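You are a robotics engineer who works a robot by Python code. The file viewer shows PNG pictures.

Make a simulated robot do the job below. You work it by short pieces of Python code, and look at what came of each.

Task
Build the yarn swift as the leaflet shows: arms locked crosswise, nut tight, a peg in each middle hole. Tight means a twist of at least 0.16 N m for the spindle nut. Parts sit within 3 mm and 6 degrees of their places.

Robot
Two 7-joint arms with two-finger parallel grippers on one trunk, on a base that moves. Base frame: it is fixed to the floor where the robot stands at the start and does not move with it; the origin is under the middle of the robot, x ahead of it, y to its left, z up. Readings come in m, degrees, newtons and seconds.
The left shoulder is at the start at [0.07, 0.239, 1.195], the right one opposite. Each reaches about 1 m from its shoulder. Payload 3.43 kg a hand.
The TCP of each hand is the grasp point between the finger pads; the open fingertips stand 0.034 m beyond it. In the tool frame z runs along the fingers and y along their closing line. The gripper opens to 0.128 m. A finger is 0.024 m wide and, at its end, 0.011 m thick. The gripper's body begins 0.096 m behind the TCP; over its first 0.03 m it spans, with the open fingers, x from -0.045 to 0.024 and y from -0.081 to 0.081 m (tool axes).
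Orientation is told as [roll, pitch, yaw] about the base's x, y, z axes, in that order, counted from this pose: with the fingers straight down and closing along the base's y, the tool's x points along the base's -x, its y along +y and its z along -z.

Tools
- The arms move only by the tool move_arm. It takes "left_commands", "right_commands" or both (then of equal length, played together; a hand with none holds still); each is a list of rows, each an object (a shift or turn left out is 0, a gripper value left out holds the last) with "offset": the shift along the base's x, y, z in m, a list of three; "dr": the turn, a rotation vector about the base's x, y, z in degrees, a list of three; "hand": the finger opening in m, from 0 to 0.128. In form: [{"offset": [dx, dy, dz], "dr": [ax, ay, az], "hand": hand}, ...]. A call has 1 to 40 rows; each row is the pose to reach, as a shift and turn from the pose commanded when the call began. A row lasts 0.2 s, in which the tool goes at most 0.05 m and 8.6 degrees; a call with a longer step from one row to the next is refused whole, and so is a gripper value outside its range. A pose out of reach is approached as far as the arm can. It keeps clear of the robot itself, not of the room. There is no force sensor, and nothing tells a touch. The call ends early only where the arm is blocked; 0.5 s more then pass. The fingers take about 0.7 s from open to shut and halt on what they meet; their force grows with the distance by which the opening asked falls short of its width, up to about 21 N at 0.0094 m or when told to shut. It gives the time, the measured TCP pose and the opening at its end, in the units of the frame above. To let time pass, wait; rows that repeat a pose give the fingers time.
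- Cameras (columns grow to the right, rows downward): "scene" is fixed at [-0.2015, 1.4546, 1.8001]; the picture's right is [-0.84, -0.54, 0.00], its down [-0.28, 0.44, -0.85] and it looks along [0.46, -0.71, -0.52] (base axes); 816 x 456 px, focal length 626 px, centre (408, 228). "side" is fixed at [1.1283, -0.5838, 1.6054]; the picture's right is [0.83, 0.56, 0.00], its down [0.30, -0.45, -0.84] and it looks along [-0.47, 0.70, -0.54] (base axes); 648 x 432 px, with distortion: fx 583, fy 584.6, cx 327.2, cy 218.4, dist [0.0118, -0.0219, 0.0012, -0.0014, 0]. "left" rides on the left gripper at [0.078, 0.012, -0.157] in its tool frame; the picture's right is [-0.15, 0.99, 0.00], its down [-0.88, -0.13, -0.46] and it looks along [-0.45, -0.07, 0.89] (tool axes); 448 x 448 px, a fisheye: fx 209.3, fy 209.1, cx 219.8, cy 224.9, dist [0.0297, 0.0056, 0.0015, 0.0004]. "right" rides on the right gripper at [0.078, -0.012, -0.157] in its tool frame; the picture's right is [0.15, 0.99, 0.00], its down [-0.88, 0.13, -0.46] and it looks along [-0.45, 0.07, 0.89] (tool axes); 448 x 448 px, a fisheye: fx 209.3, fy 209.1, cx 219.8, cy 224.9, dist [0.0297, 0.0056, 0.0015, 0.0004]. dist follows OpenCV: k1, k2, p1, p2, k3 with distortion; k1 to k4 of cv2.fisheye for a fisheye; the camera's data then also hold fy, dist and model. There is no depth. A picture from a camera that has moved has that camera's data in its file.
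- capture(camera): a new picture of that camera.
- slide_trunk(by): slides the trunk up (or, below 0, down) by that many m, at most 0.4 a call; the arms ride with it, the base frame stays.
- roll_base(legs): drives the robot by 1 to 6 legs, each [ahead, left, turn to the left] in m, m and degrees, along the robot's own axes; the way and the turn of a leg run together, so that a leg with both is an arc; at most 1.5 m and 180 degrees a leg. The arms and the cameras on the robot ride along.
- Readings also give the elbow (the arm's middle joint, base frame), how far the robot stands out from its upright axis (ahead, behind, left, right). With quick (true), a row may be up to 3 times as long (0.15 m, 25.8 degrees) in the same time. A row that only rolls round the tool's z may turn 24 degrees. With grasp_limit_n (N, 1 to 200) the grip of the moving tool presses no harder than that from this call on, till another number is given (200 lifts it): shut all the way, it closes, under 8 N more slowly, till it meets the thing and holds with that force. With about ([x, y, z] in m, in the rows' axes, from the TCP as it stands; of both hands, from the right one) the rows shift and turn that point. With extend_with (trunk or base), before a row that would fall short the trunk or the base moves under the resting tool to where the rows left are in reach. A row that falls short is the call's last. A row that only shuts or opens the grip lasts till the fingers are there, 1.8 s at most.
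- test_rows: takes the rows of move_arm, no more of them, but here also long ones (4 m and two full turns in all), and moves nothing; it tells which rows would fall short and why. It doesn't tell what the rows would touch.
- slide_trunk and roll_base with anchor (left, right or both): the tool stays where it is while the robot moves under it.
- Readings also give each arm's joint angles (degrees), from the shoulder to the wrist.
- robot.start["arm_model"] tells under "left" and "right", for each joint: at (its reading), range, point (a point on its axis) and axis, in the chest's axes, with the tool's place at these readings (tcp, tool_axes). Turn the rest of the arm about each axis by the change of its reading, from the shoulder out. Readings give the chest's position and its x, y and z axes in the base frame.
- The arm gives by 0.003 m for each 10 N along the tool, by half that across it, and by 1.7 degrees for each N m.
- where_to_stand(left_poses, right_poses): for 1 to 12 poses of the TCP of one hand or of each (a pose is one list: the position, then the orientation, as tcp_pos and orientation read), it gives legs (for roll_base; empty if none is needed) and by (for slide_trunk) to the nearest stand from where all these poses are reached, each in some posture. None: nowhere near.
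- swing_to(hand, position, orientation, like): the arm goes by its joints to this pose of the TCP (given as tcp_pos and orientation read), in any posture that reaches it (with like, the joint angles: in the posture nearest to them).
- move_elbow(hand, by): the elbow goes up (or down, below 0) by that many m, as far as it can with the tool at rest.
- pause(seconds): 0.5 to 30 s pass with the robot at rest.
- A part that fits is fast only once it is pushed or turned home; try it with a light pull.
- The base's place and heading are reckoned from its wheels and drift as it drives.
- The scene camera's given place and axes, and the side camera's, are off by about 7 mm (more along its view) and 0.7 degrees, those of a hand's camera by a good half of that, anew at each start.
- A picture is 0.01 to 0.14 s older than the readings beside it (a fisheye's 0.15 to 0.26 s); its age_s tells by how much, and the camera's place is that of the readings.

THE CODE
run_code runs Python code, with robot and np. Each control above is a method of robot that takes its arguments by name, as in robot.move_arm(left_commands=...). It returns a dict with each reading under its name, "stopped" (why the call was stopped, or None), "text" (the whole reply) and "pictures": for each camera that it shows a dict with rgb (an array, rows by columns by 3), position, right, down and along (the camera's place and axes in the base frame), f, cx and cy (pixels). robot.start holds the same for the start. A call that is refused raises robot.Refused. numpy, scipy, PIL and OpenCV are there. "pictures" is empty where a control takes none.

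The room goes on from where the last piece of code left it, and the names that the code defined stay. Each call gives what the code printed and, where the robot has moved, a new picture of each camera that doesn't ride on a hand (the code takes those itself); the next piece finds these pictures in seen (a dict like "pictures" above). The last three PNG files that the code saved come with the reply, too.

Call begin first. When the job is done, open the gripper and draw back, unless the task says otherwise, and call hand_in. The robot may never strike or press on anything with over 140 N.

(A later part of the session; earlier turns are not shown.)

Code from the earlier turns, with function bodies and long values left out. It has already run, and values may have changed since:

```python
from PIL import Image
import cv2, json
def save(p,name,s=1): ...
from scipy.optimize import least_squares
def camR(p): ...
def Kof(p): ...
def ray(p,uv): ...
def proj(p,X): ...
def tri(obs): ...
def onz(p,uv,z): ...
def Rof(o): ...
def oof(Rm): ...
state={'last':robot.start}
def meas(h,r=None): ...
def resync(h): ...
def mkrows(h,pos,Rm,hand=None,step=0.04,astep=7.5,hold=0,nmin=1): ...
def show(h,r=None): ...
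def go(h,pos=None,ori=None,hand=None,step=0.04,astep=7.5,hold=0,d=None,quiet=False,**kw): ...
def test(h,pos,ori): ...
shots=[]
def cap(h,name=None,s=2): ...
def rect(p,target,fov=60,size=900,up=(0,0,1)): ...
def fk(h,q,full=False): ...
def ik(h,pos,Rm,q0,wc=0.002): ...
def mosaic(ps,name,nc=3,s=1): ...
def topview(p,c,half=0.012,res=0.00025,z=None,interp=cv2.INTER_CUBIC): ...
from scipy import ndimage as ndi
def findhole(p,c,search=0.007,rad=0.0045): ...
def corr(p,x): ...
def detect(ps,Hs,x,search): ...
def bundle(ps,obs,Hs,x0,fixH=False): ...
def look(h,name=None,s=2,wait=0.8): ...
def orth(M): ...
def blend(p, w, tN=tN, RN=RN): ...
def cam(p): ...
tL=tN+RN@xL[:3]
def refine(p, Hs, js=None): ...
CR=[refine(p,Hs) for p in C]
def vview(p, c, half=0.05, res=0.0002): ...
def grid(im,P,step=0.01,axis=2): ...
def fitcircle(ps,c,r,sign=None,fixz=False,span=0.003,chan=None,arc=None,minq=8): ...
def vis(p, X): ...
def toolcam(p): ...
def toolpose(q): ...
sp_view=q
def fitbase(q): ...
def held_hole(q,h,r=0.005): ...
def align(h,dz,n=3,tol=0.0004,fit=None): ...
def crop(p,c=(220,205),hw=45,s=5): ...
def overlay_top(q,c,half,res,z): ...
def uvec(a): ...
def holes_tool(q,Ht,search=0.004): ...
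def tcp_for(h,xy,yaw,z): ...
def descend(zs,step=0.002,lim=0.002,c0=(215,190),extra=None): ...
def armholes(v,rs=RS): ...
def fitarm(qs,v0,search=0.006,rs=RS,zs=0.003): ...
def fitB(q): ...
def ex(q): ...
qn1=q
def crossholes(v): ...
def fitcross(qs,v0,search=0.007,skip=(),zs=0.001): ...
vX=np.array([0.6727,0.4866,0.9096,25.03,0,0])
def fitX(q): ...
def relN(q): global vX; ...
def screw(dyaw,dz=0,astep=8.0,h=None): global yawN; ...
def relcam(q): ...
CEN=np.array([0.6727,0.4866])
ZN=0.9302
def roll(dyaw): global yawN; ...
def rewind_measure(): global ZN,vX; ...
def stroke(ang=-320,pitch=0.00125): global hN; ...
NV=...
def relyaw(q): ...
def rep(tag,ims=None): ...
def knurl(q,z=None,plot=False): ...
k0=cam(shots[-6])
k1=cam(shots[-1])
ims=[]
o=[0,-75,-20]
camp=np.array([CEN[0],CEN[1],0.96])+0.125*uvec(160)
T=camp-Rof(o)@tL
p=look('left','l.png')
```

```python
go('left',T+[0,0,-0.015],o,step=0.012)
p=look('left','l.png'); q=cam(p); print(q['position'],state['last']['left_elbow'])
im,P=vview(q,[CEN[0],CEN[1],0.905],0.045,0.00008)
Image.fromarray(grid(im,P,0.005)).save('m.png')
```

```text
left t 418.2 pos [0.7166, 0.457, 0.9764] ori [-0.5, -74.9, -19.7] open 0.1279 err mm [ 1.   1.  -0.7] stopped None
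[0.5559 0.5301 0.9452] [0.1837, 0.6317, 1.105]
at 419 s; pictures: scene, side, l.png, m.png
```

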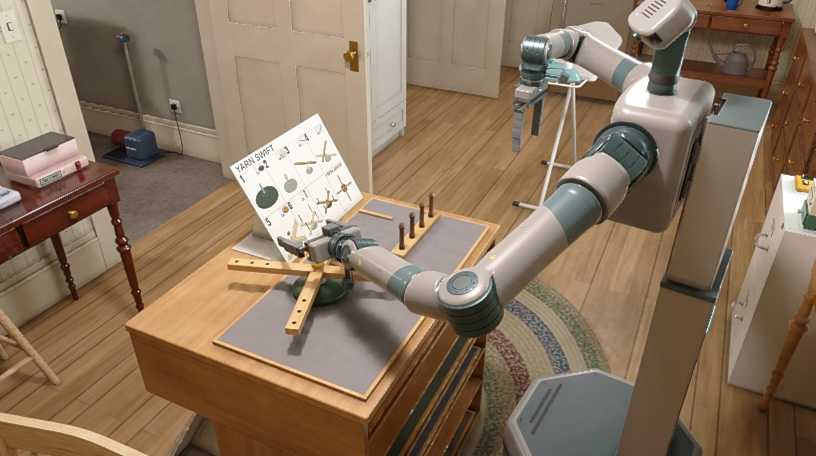

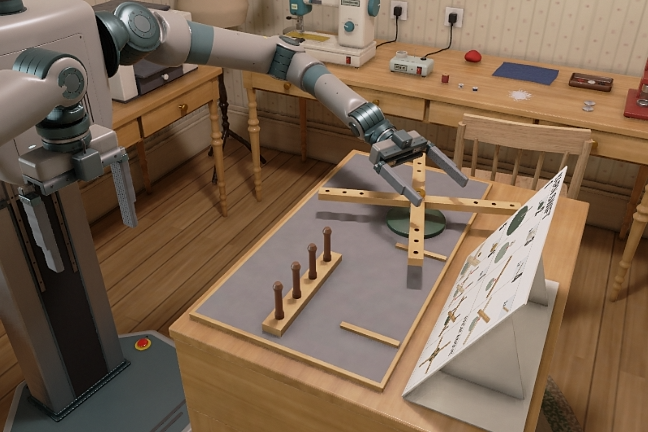

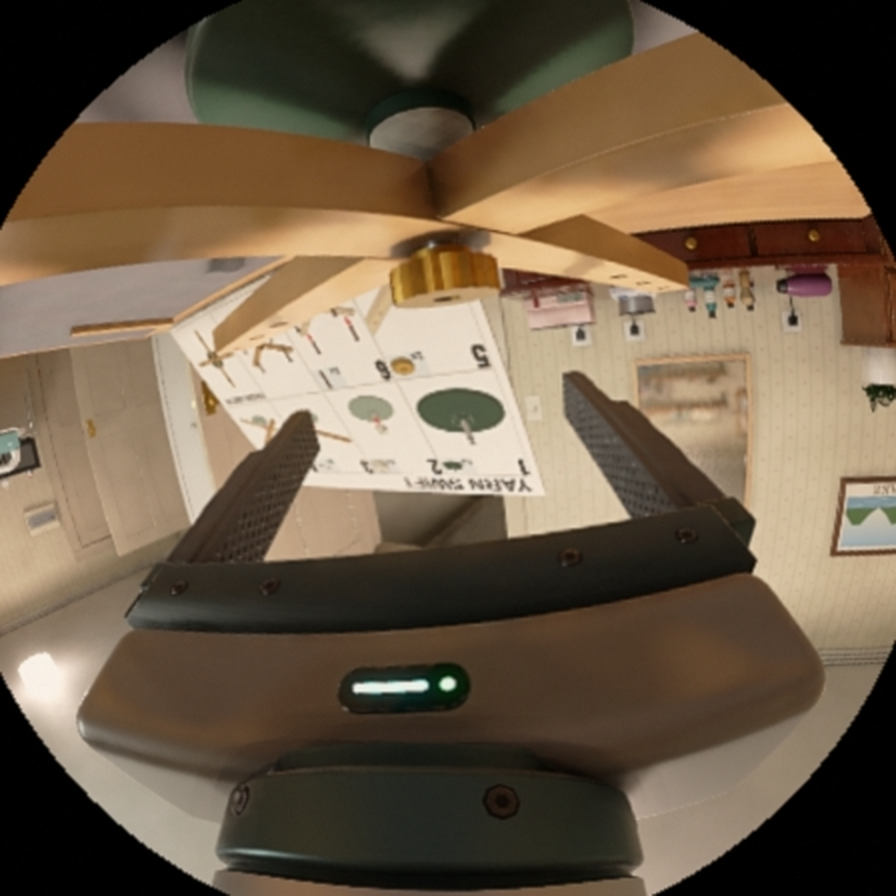

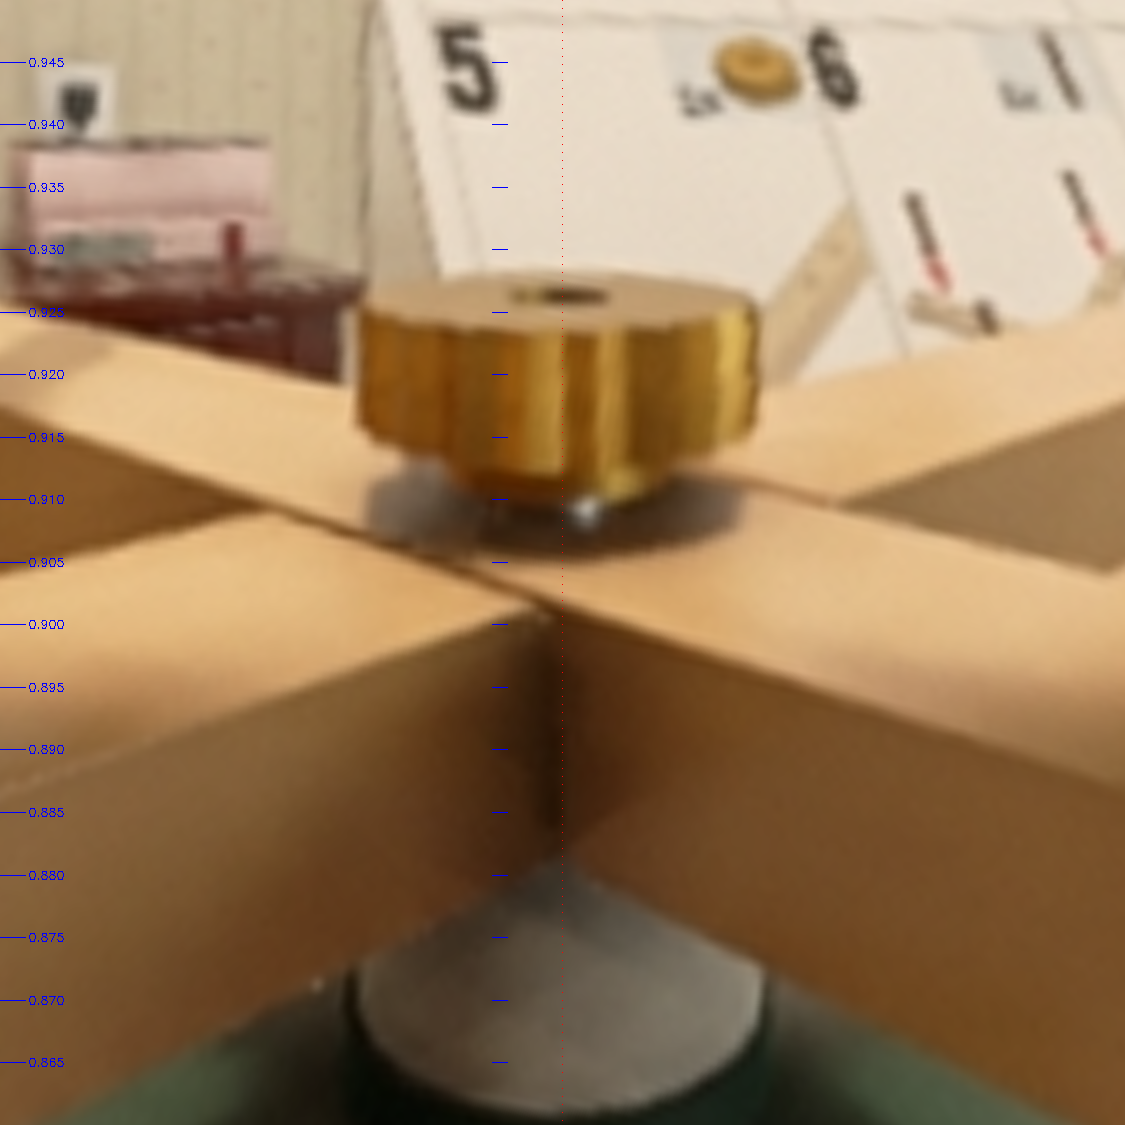

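```python
go('left',T+[0,0,0.06],o,step=0.02)
go('left',[CEN[0],CEN[1],1.04],[0,0,-20],astep=6)
go('left',[CEN[0],CEN[1],1.0],[0,0,90],hand=0.05); yawN=90.0
go('left',[CEN[0],CEN[1],ZN+0.0235],step=0.01)
print(state['last']['left_joint angles'])
ims=[]
screw(-10,0,astep=2,h=np.zeros(3)); ka=rep('open',ims)
go('left',hand=0.0,quiet=True)
for k in range(7):
    screw(-4,0,astep=1.5,h=np.zeros(3)); rep('twist',ims)
go('left',hand=0.05,quiet=True)
kb=rep('open',ims)
for qq in(ka,kb):
    im,rr=knurl(qq); g=im.mean(2)[(rr>0.0148)&(rr<0.0168)].mean(0); g=g-ndi.gaussian_filter1d(g,8,mode='wrap')
    f=np.fft.rfft(g); print('knurl',np.abs(f[20]),np.degrees(np.angle(f[20]))/20)
mosaic(ims,'m.png',3)
```

```text
left t 420.3 pos [0.7155, 0.4553, 1.0523] ori [-0.5, -74.8, -19.8] open 0.1279 err mm [-0.1 -0.7  0.2] stopped None
left t 423.4 pos [0.6727, 0.4869, 1.0401] ori [0.0, 0.1, -20.1] open 0.1279 err mm [0.  0.3 0.1] stopped None
left t 426.8 pos [0.6736, 0.4865, 1.0004] ori [0.3, 0.0, 90.2] open 0.0497 err mm [ 0.9 -0.1  0.4] stopped None
left t 428.8 pos [0.6745, 0.4857, 0.9486] ori [0.3, 0.1, 90.2] open 0.0497 err mm [ 1.8 -0.9 -1. ] stopped None
[71.0, 52.8, -65.9, 74.5, 76.7, -95.2, 108.8]
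open cmd yaw 80.0 tool-cross 55.198 lag 0.012 cross 24.83 d [-0.39 -0.86 39.78] open 0.0497 J7 98.9 ori [0.2, 0.1, 80.0]
twist cmd yaw 76.0 tool-cross 51.155 lag -0.03 cross 24.81 d [ 0.   -0.41 39.69] open 0.0294 J7 94.8 ori [0.1, 0.1, 76.0]
twist cmd yaw 72.0 tool-cross 47.349 lag 0.163 cross 24.75 d [ 0.04 -0.16 39.89] open 0.0286 J7 90.8 ori [0.2, 0.3, 72.2]
twist cmd yaw 68.0 tool-cross 43.416 lag 0.23 cross 24.72 d [ 0.14 -0.32 39.91] open 0.028 J7 87.1 ori [0.2, -0.1, 68.2]
twist cmd yaw 64.0 tool-cross 39.682 lag 0.496 cross 24.68 d [ 0.31 -0.07 40.77] open 0.0282 J7 83.4 ori [0.0, 0.0, 64.5]
twist cmd yaw 60.0 tool-cross 35.821 lag 0.636 cross 24.58 d [ 0.05 -0.72 40.88] open 0.029 J7 79.7 ori [0.0, 0.1, 60.6]
twist cmd yaw 56.0 tool-cross 31.621 lag 0.435 cross 24.63 d [ 0.46  0.01 40.86] open 0.0295 J7 75.5 ori [0.1, 0.0, 56.4]
twist cmd yaw 52.0 tool-cross 27.745 lag 0.559 cross 24.6 d [ 0.24 -0.45 40.92] open 0.0298 J7 71.4 ori [0.2, 0.1, 52.5]
open cmd yaw 52.0 tool-cross 27.235 lag 0.049 cross 24.76 d [-0.05 -0.58 40.82] open 0.0502 J7 71.0 ori [0.1, 0.3, 52.0]
knurl 418.06534 -7.9095964
knurl 470.73312 -8.054834
at 447 s; pictures: scene, side, m.png
```

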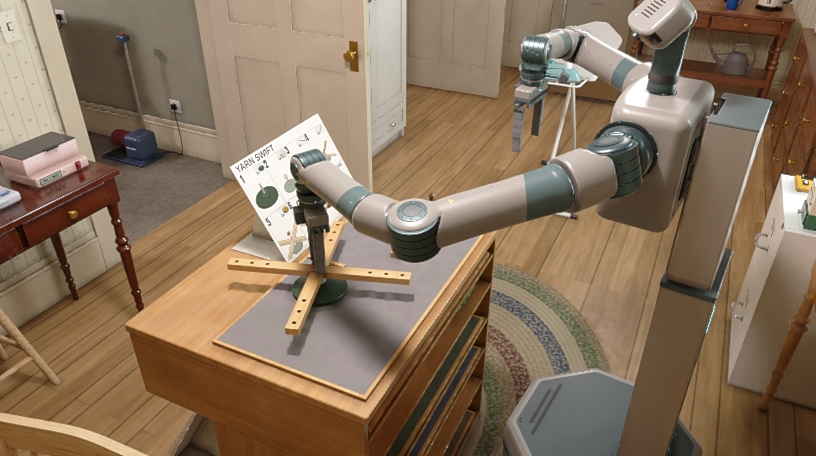

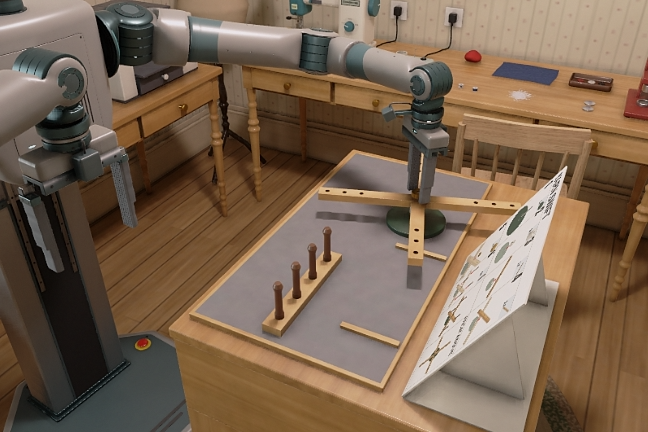

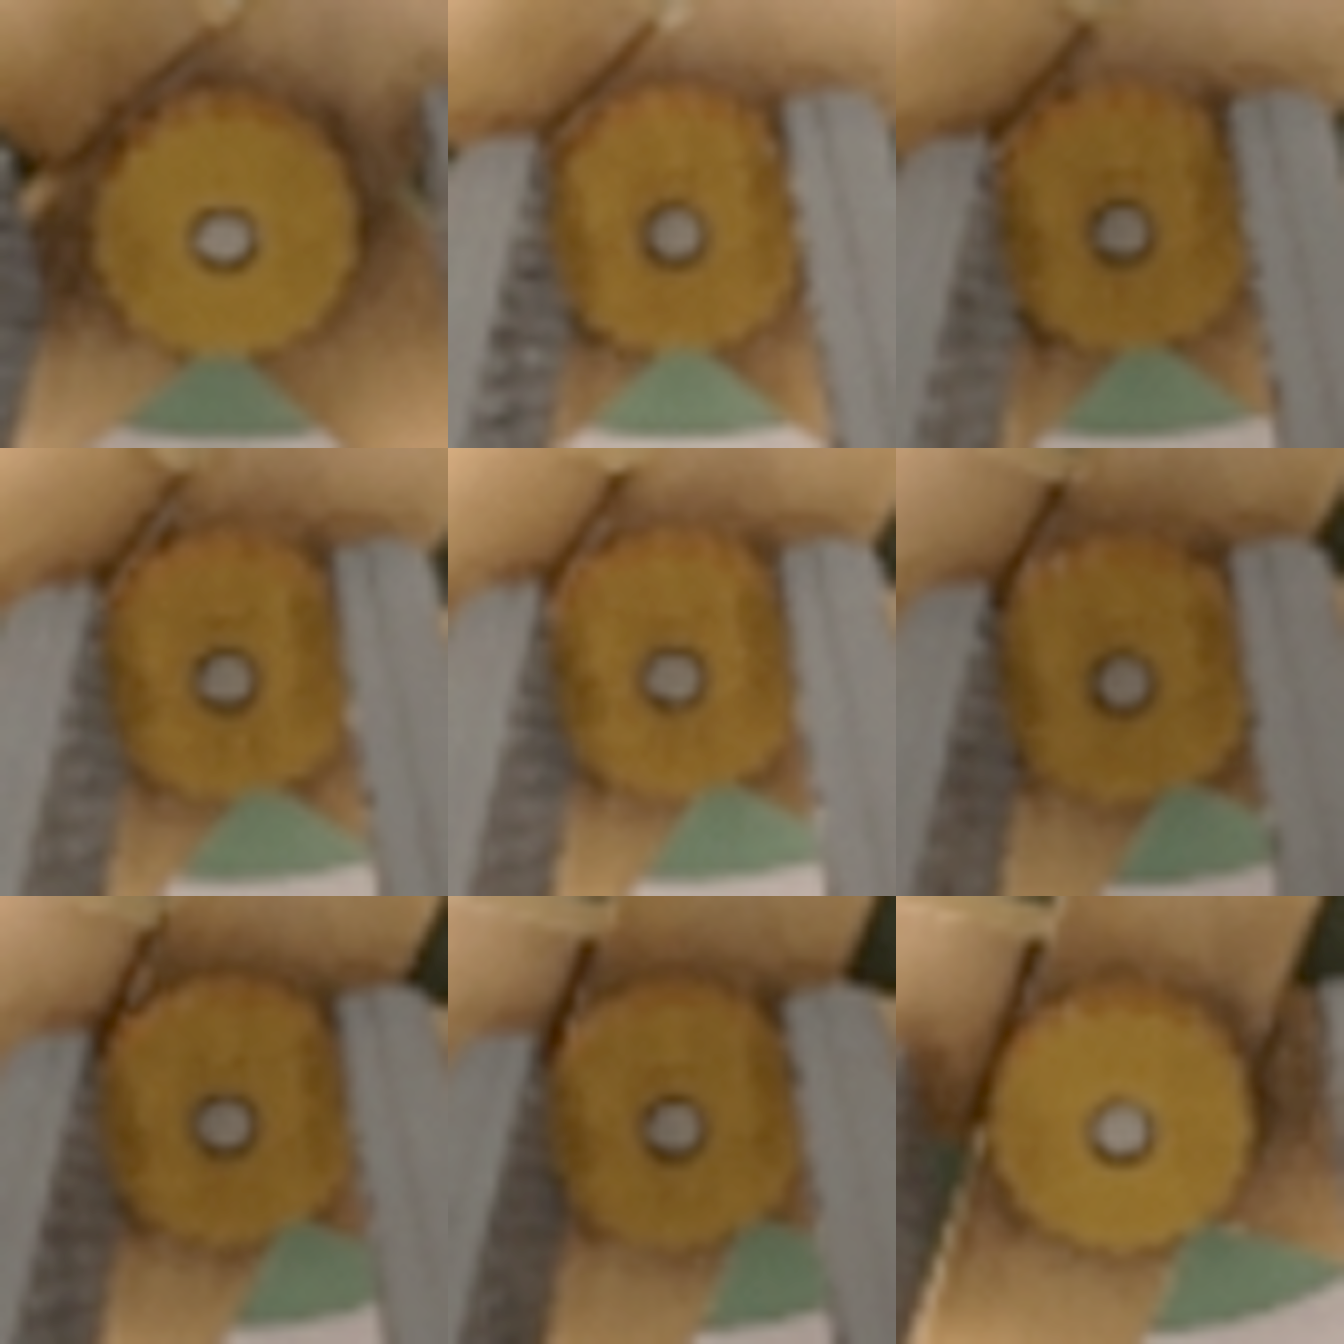

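```python
go('left',[CEN[0],CEN[1],1.04],step=0.02)
PG=np.array([[0.591,0.234],[0.598,0.170],[0.606,0.105],[0.613,0.041]])
PV=[]
for P_,o_ in(([0.70,0.20,1.02],[0,0,6.5]),([0.64,0.09,1.02],[0,0,6.5]),([0.52,0.14,1.02],[0,0,-83.5]),([0.59,0.20,1.02],[0,0,-83.5]),([0.68,0.10,1.02],[0,0,-83.5]),([0.60,0.15,1.02],[0,0,70])):
    go('left',P_,o_,hand=0.128,quiet=True); PV.append(cam(look('left')))
mosaic(PV,'m2.png',3)
mosaic([grid(*vview(qq,[PG[k][0],PG[k][1],0.90],0.06,0.00025)) for qq,k in((qn1,3),(qn1,2),(qn1,1),(sp_view,2),(sp_view,1),(PV[4],3))],'m.png',3)
```

```text
left t 448.2 pos [0.6737, 0.4865, 1.0388] ori [0.0, 0.3, 52.0] open 0.0502 err mm [ 1.  -0.1 -1.2] stopped None
at 467 s; pictures: scene, side, m2.png, m.png
```

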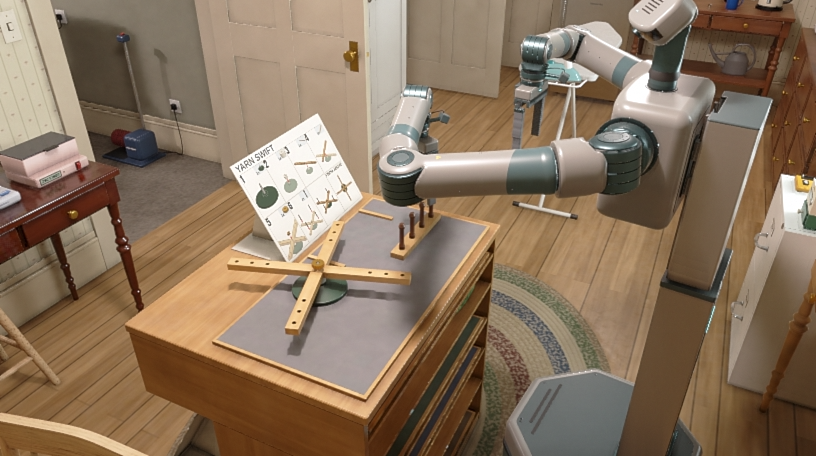

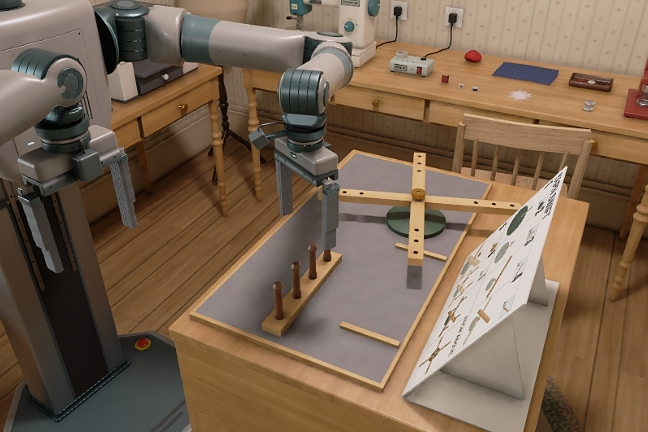

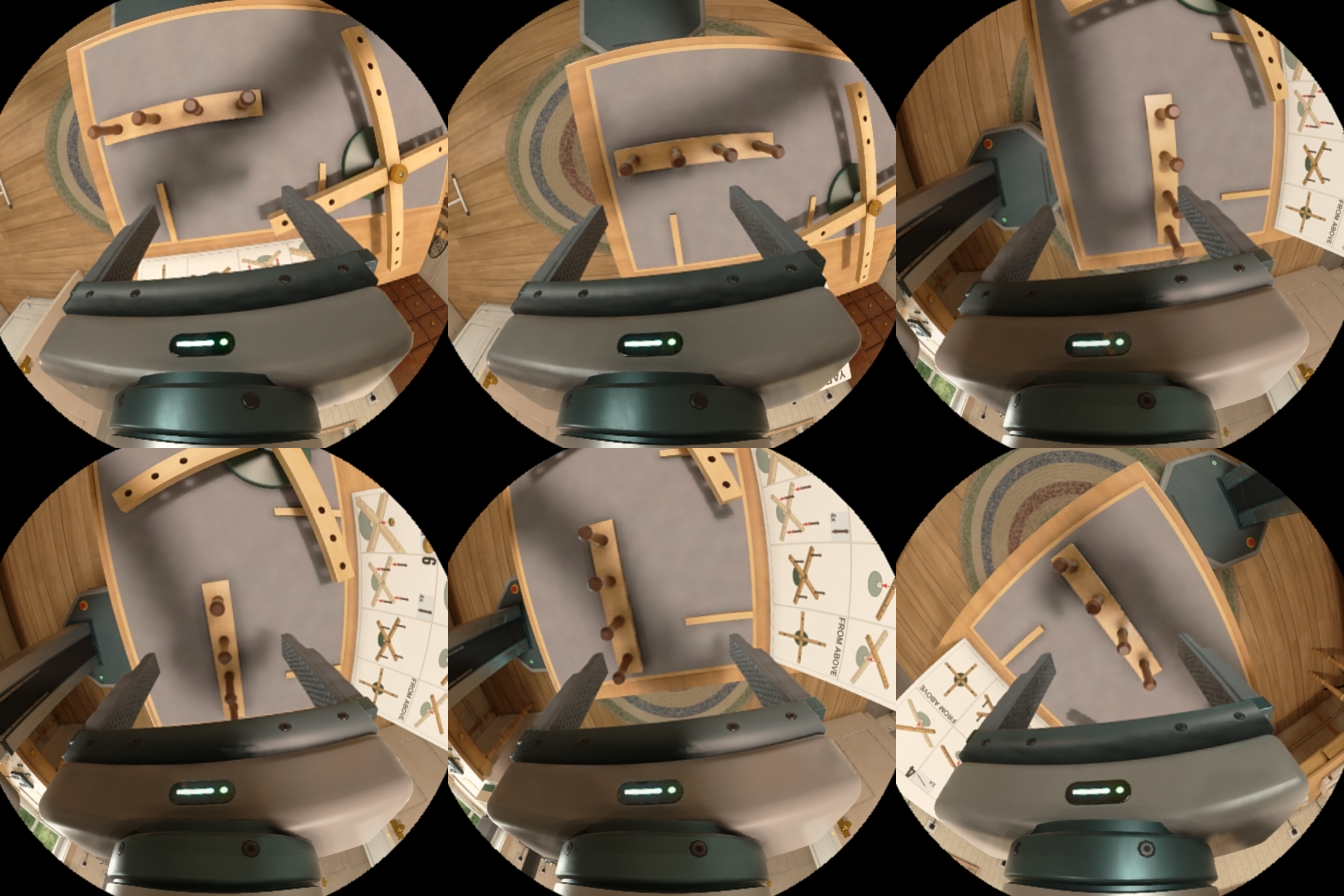

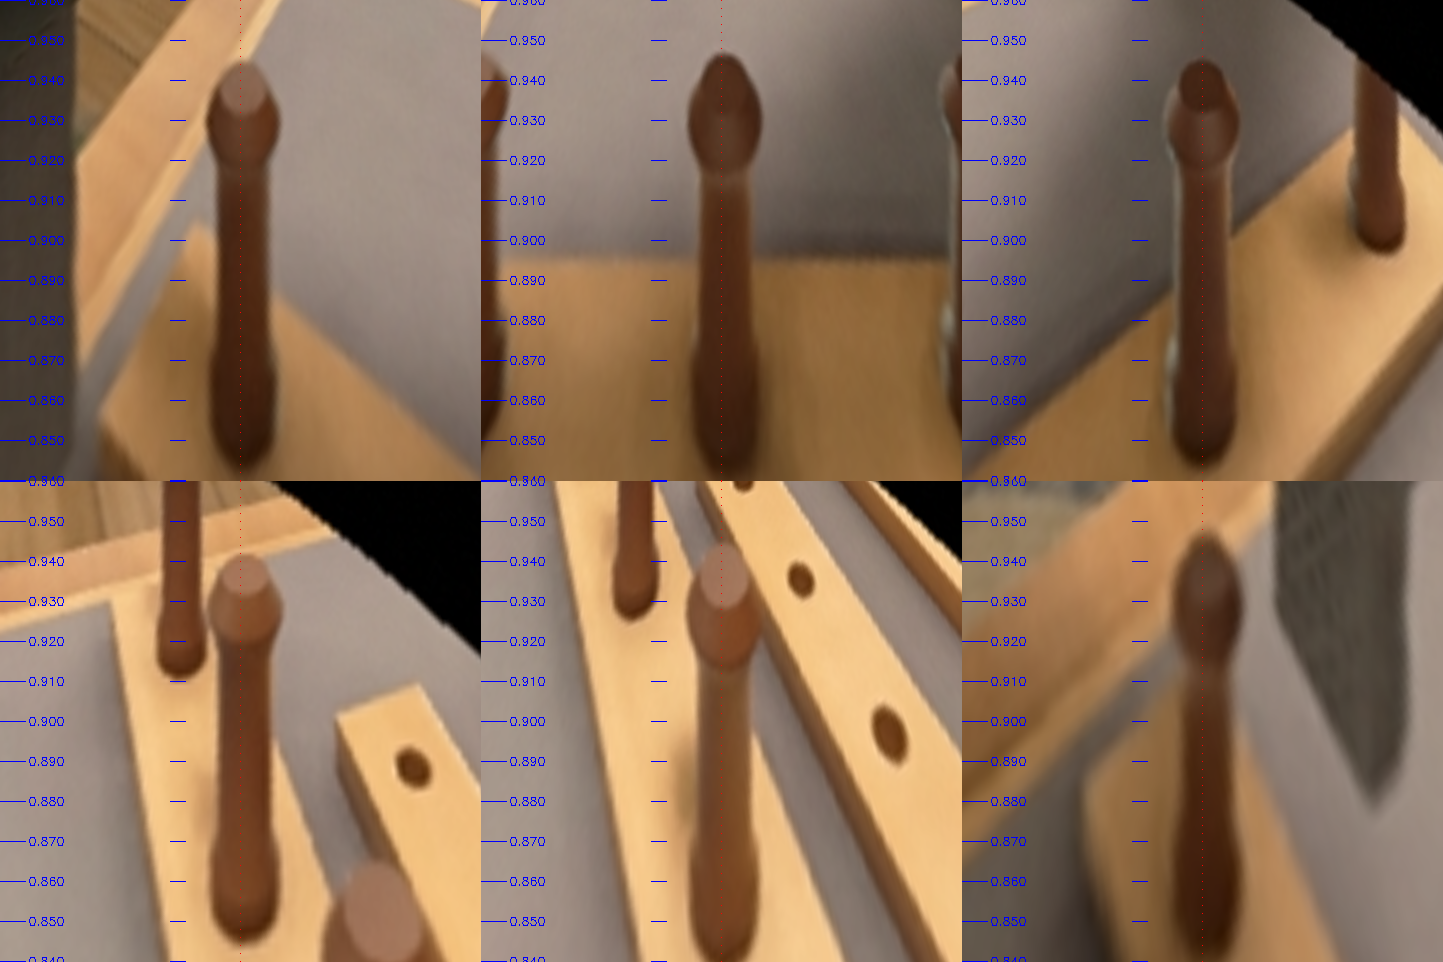

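```python
def pegoff(q,c,zs,r=0.0067):
    out=[]
    for z in zs:
        X=np.array([c[0],c[1],z]); d=X-q['position']; hd=np.hypot(d[0],d[1])
        if hd<0.055 or not vis(q,X): continue
        d=np.array([d[0],d[1],0])/hd; rt=np.array([d[1],-d[0],0])
        s=np.arange(-0.012,0.01201,0.0001)
        m=proj(q,X+s[:,None]*rt).reshape(1,-1,2).astype(np.float32)
        im=cv2.remap(np.asarray(q['rgb']).astype(np.float32),m[...,0],m[...,1],cv2.INTER_CUBIC)[0]
        g=ndi.gaussian_filter1d(np.log(im[:,1]+10),3,order=1)
        a=np.where(np.abs(s+r)<0.003)[0]; b=np.where(np.abs(s-r)<0.003)[0]
        i=a[g[a].argmin()]; j=b[g[b].argmax()]
        if -g[i]>0.01 and g[j]>0.01: out.append((z,rt,(s[i]+s[j])/2,(s[j]-s[i])))
    return out
PGf=[]
for k in range(4):
    ob=[]
    for qq in PV+[qn1,sp_view]+CR[14:20]: ob+=pegoff(qq,PG[k],np.arange(0.878,0.905,0.004))
    A=np.array([o_[1][:2] for o_ in ob]);b=np.array([o_[2] for o_ in ob])
    s=least_squares(lambda x:(A@x-b)*1000,np.zeros(2),loss='cauchy',f_scale=0.3,x_scale=0.001)
    PGf.append(PG[k]+s.x); print(k,PGf[-1],len(ob),np.median(np.abs(s.fun)),'width',np.median([o_[3] for o_ in ob]))
PGf=np.array(PGf)
print(crossholes(vX)[[1,4,7,10]])
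for j in(1,4,7,10):
    X=crossholes(vX)[j]
    r=robot.test_rows(left_commands=mkrows('left',[X[0],X[1],1.0],Rof([0,0,25])));print(j,r['text'])
```

```text
0 [0.5893 0.2349] 62 0.2643916506088281 width 0.012349999999999925
1 [0.5974 0.1706] 57 0.25011750635186464 width 0.012799999999999923
2 [0.6042 0.1056] 57 0.24344791670268007 width 0.012399999999999925
3 [0.6118 0.0413] 42 0.31185263135122926 width 0.011999999999999927
[[0.5184 0.4153 0.9096]
 [0.827  0.5579 0.9096]
 [0.744  0.3323 0.9096]
 [0.6014 0.6409 0.9096]]
1 every row is in reach
4 left hand would fall short: row 11, 12 (row 11: the arm is stretched; short by 0.029 m and 3.0 degrees; no clear posture reaches the last pose from here; it does with the base 0.2 m ahead and 0.0 to the left; it does with the tool turned by [13.0, -27.0, 0.0] degrees about the base axes; with extend_with the robot looks for a place from which the rows are in reach)
7 every row is in reach
10 every row is in reach
at 467 s; pictures: scene, side
```

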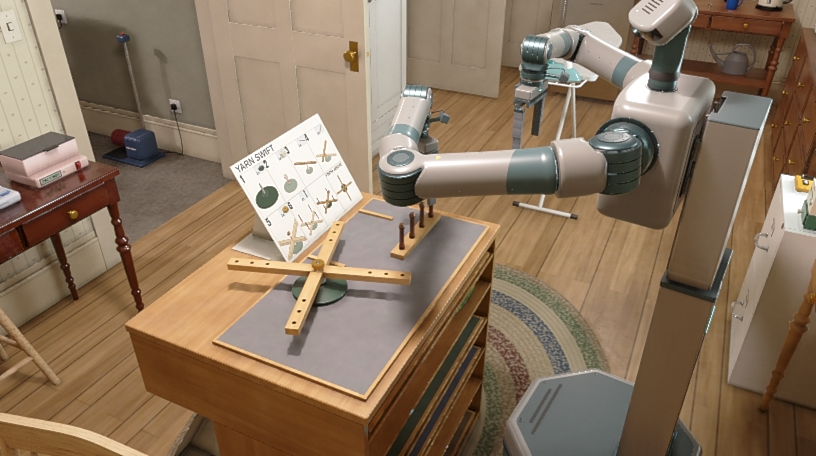

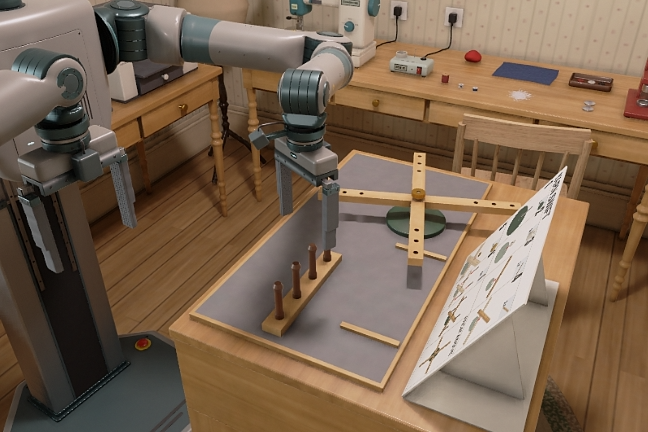

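```python
k=0
go('left',[PGf[k][0],PGf[k][1],1.0],[0,0,6.5],hand=0.042)
go('left',[PGf[k][0],PGf[k][1],0.93],step=0.015)
q0=cam(look('left'))
go('left',[PGf[k][0],PGf[k][1],0.8955],step=0.01)
q=cam(look('left','l.png')); P,Rt=toolpose(q); print(P)
def markpeg(q,c,z0=0.857,c0=(218,225),hw=60,s=7):
    im=crop(q,c0,hw,s)
    th=np.linspace(0,2*np.pi,24,endpoint=False)
    for z,r in((z0,0.0083),(z0+0.072,0.009),(z0+0.080,0.0055)):
        X=np.array([c[0],c[1],z])+r*np.c_[np.cos(th),np.sin(th),0*th]
        for u in proj(q,X):
            u=(u-np.array(c0)+hw+0.5)*s-0.5; cv2.circle(im,(int(round(u[0])),int(round(u[1]))),1,(0,255,0),-1)
    return im
mosaic([markpeg(q0,PGf[k]),markpeg(q,PGf[k])],'m.png',2)
```

```text
left t 469.7 pos [0.5885, 0.2363, 0.9995] ori [-0.2, -0.2, 6.5] open 0.0425 err mm [-0.8  1.4 -0.5] stopped None
left t 471.2 pos [0.5891, 0.2352, 0.9291] ori [-0.1, 0.0, 6.6] open 0.0425 err mm [-0.2  0.3 -0.9] stopped None
left t 473.2 pos [0.5898, 0.2366, 0.8962] ori [-0.1, 0.0, 6.5] open 0.0425 err mm [0.5 1.7 0.7] stopped None
[0.5895 0.2356 0.8962]
at 474 s; pictures: scene, side, l.png, m.png
```

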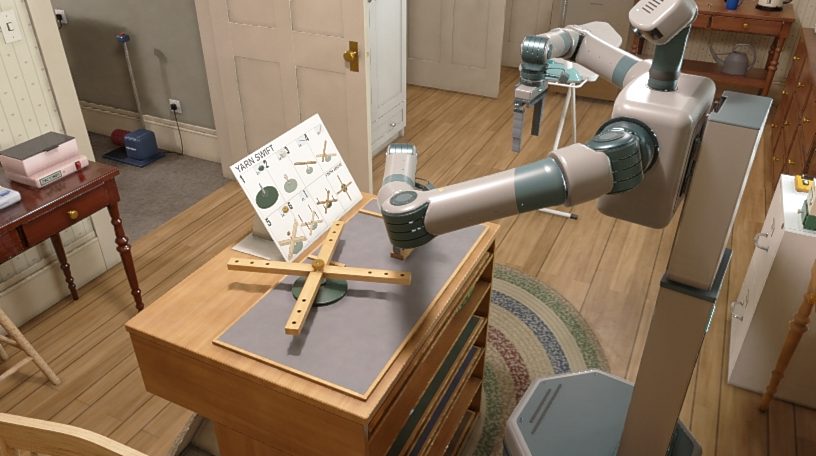

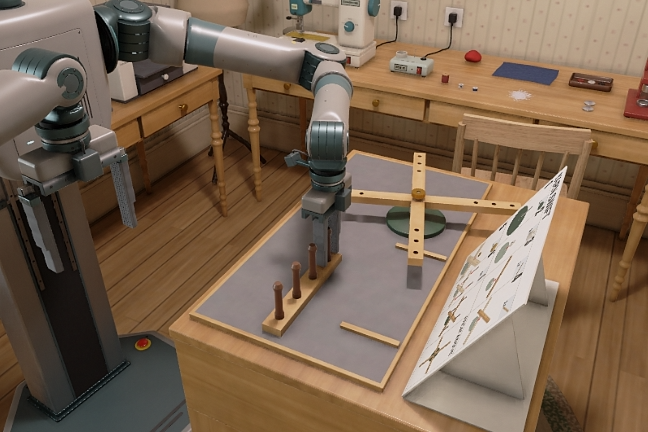

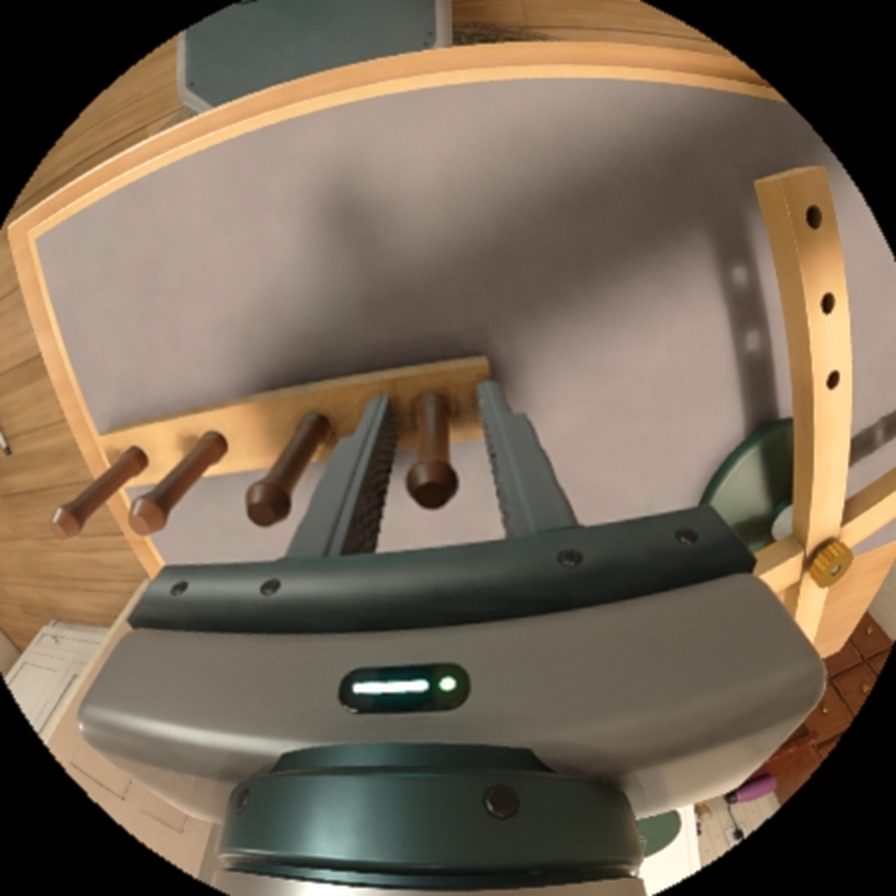

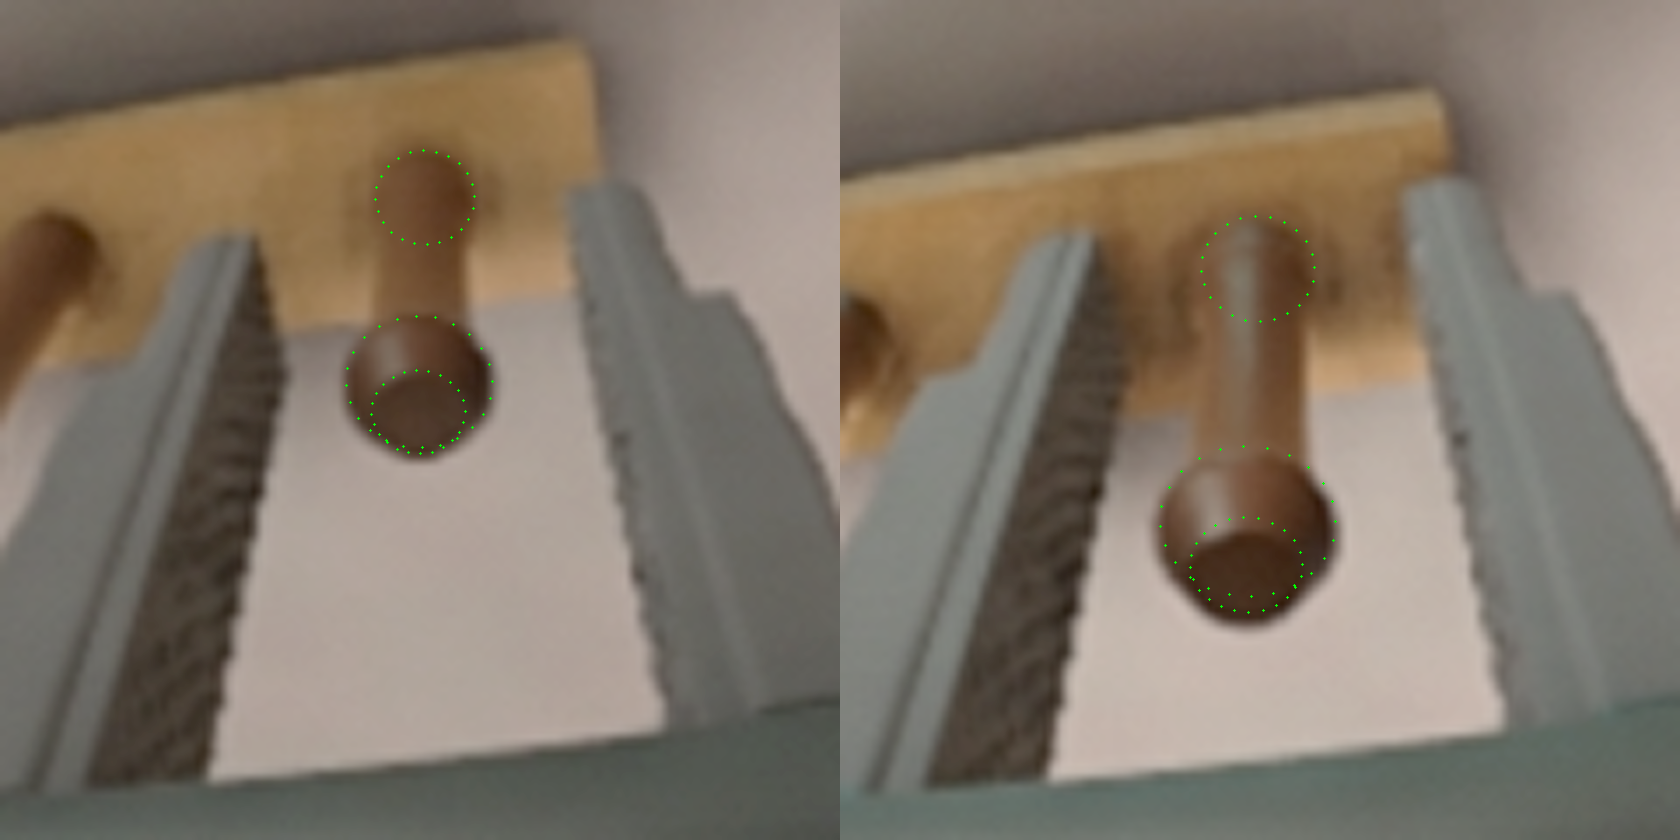

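```python
go('left',d=[0,-0.0004,-0.0005],quiet=True)
go('left',hand=0.0)
q1=cam(look('left')); P,Rt=toolpose(q1); print(P,q1['open'])
hP=Rt.T@(np.array([PGf[k][0],PGf[k][1],0.857])-P); print(hP)
go('left',d=[0,0,0.025],step=0.003)
q2=cam(look('left'))
go('left',d=[0,0,0.10],step=0.02)
q3=cam(look('left','l.png'))
def markheld(q,h):
    P,Rt=toolpose(q); X=P+Rt@h; return markpeg(q,X[:2],X[2])
mosaic([markheld(x,hP) for x in(q1,q2,q3)],'m.png',2)
```

```text
left t 475.1 pos [0.5882, 0.2379, 0.8952] ori [-0.1, 0.0, 6.5] open 0.0177 err mm [-1.1  3.4  0.2] stopped None
[0.5886 0.2361 0.8949] 0.0177
[-0.0006 -0.0012  0.0379]
left t 478.1 pos [0.5896, 0.2348, 0.922] ori [-0.1, 0.0, 6.6] open 0.0177 err mm [0.3 0.3 2. ] stopped None
left t 480.3 pos [0.5881, 0.2356, 1.0191] ori [-0.1, 0.0, 6.6] open 0.0177 err mm [-1.2  1.1 -0.9] stopped None
at 481 s; pictures: scene, side, l.png, m.png
```

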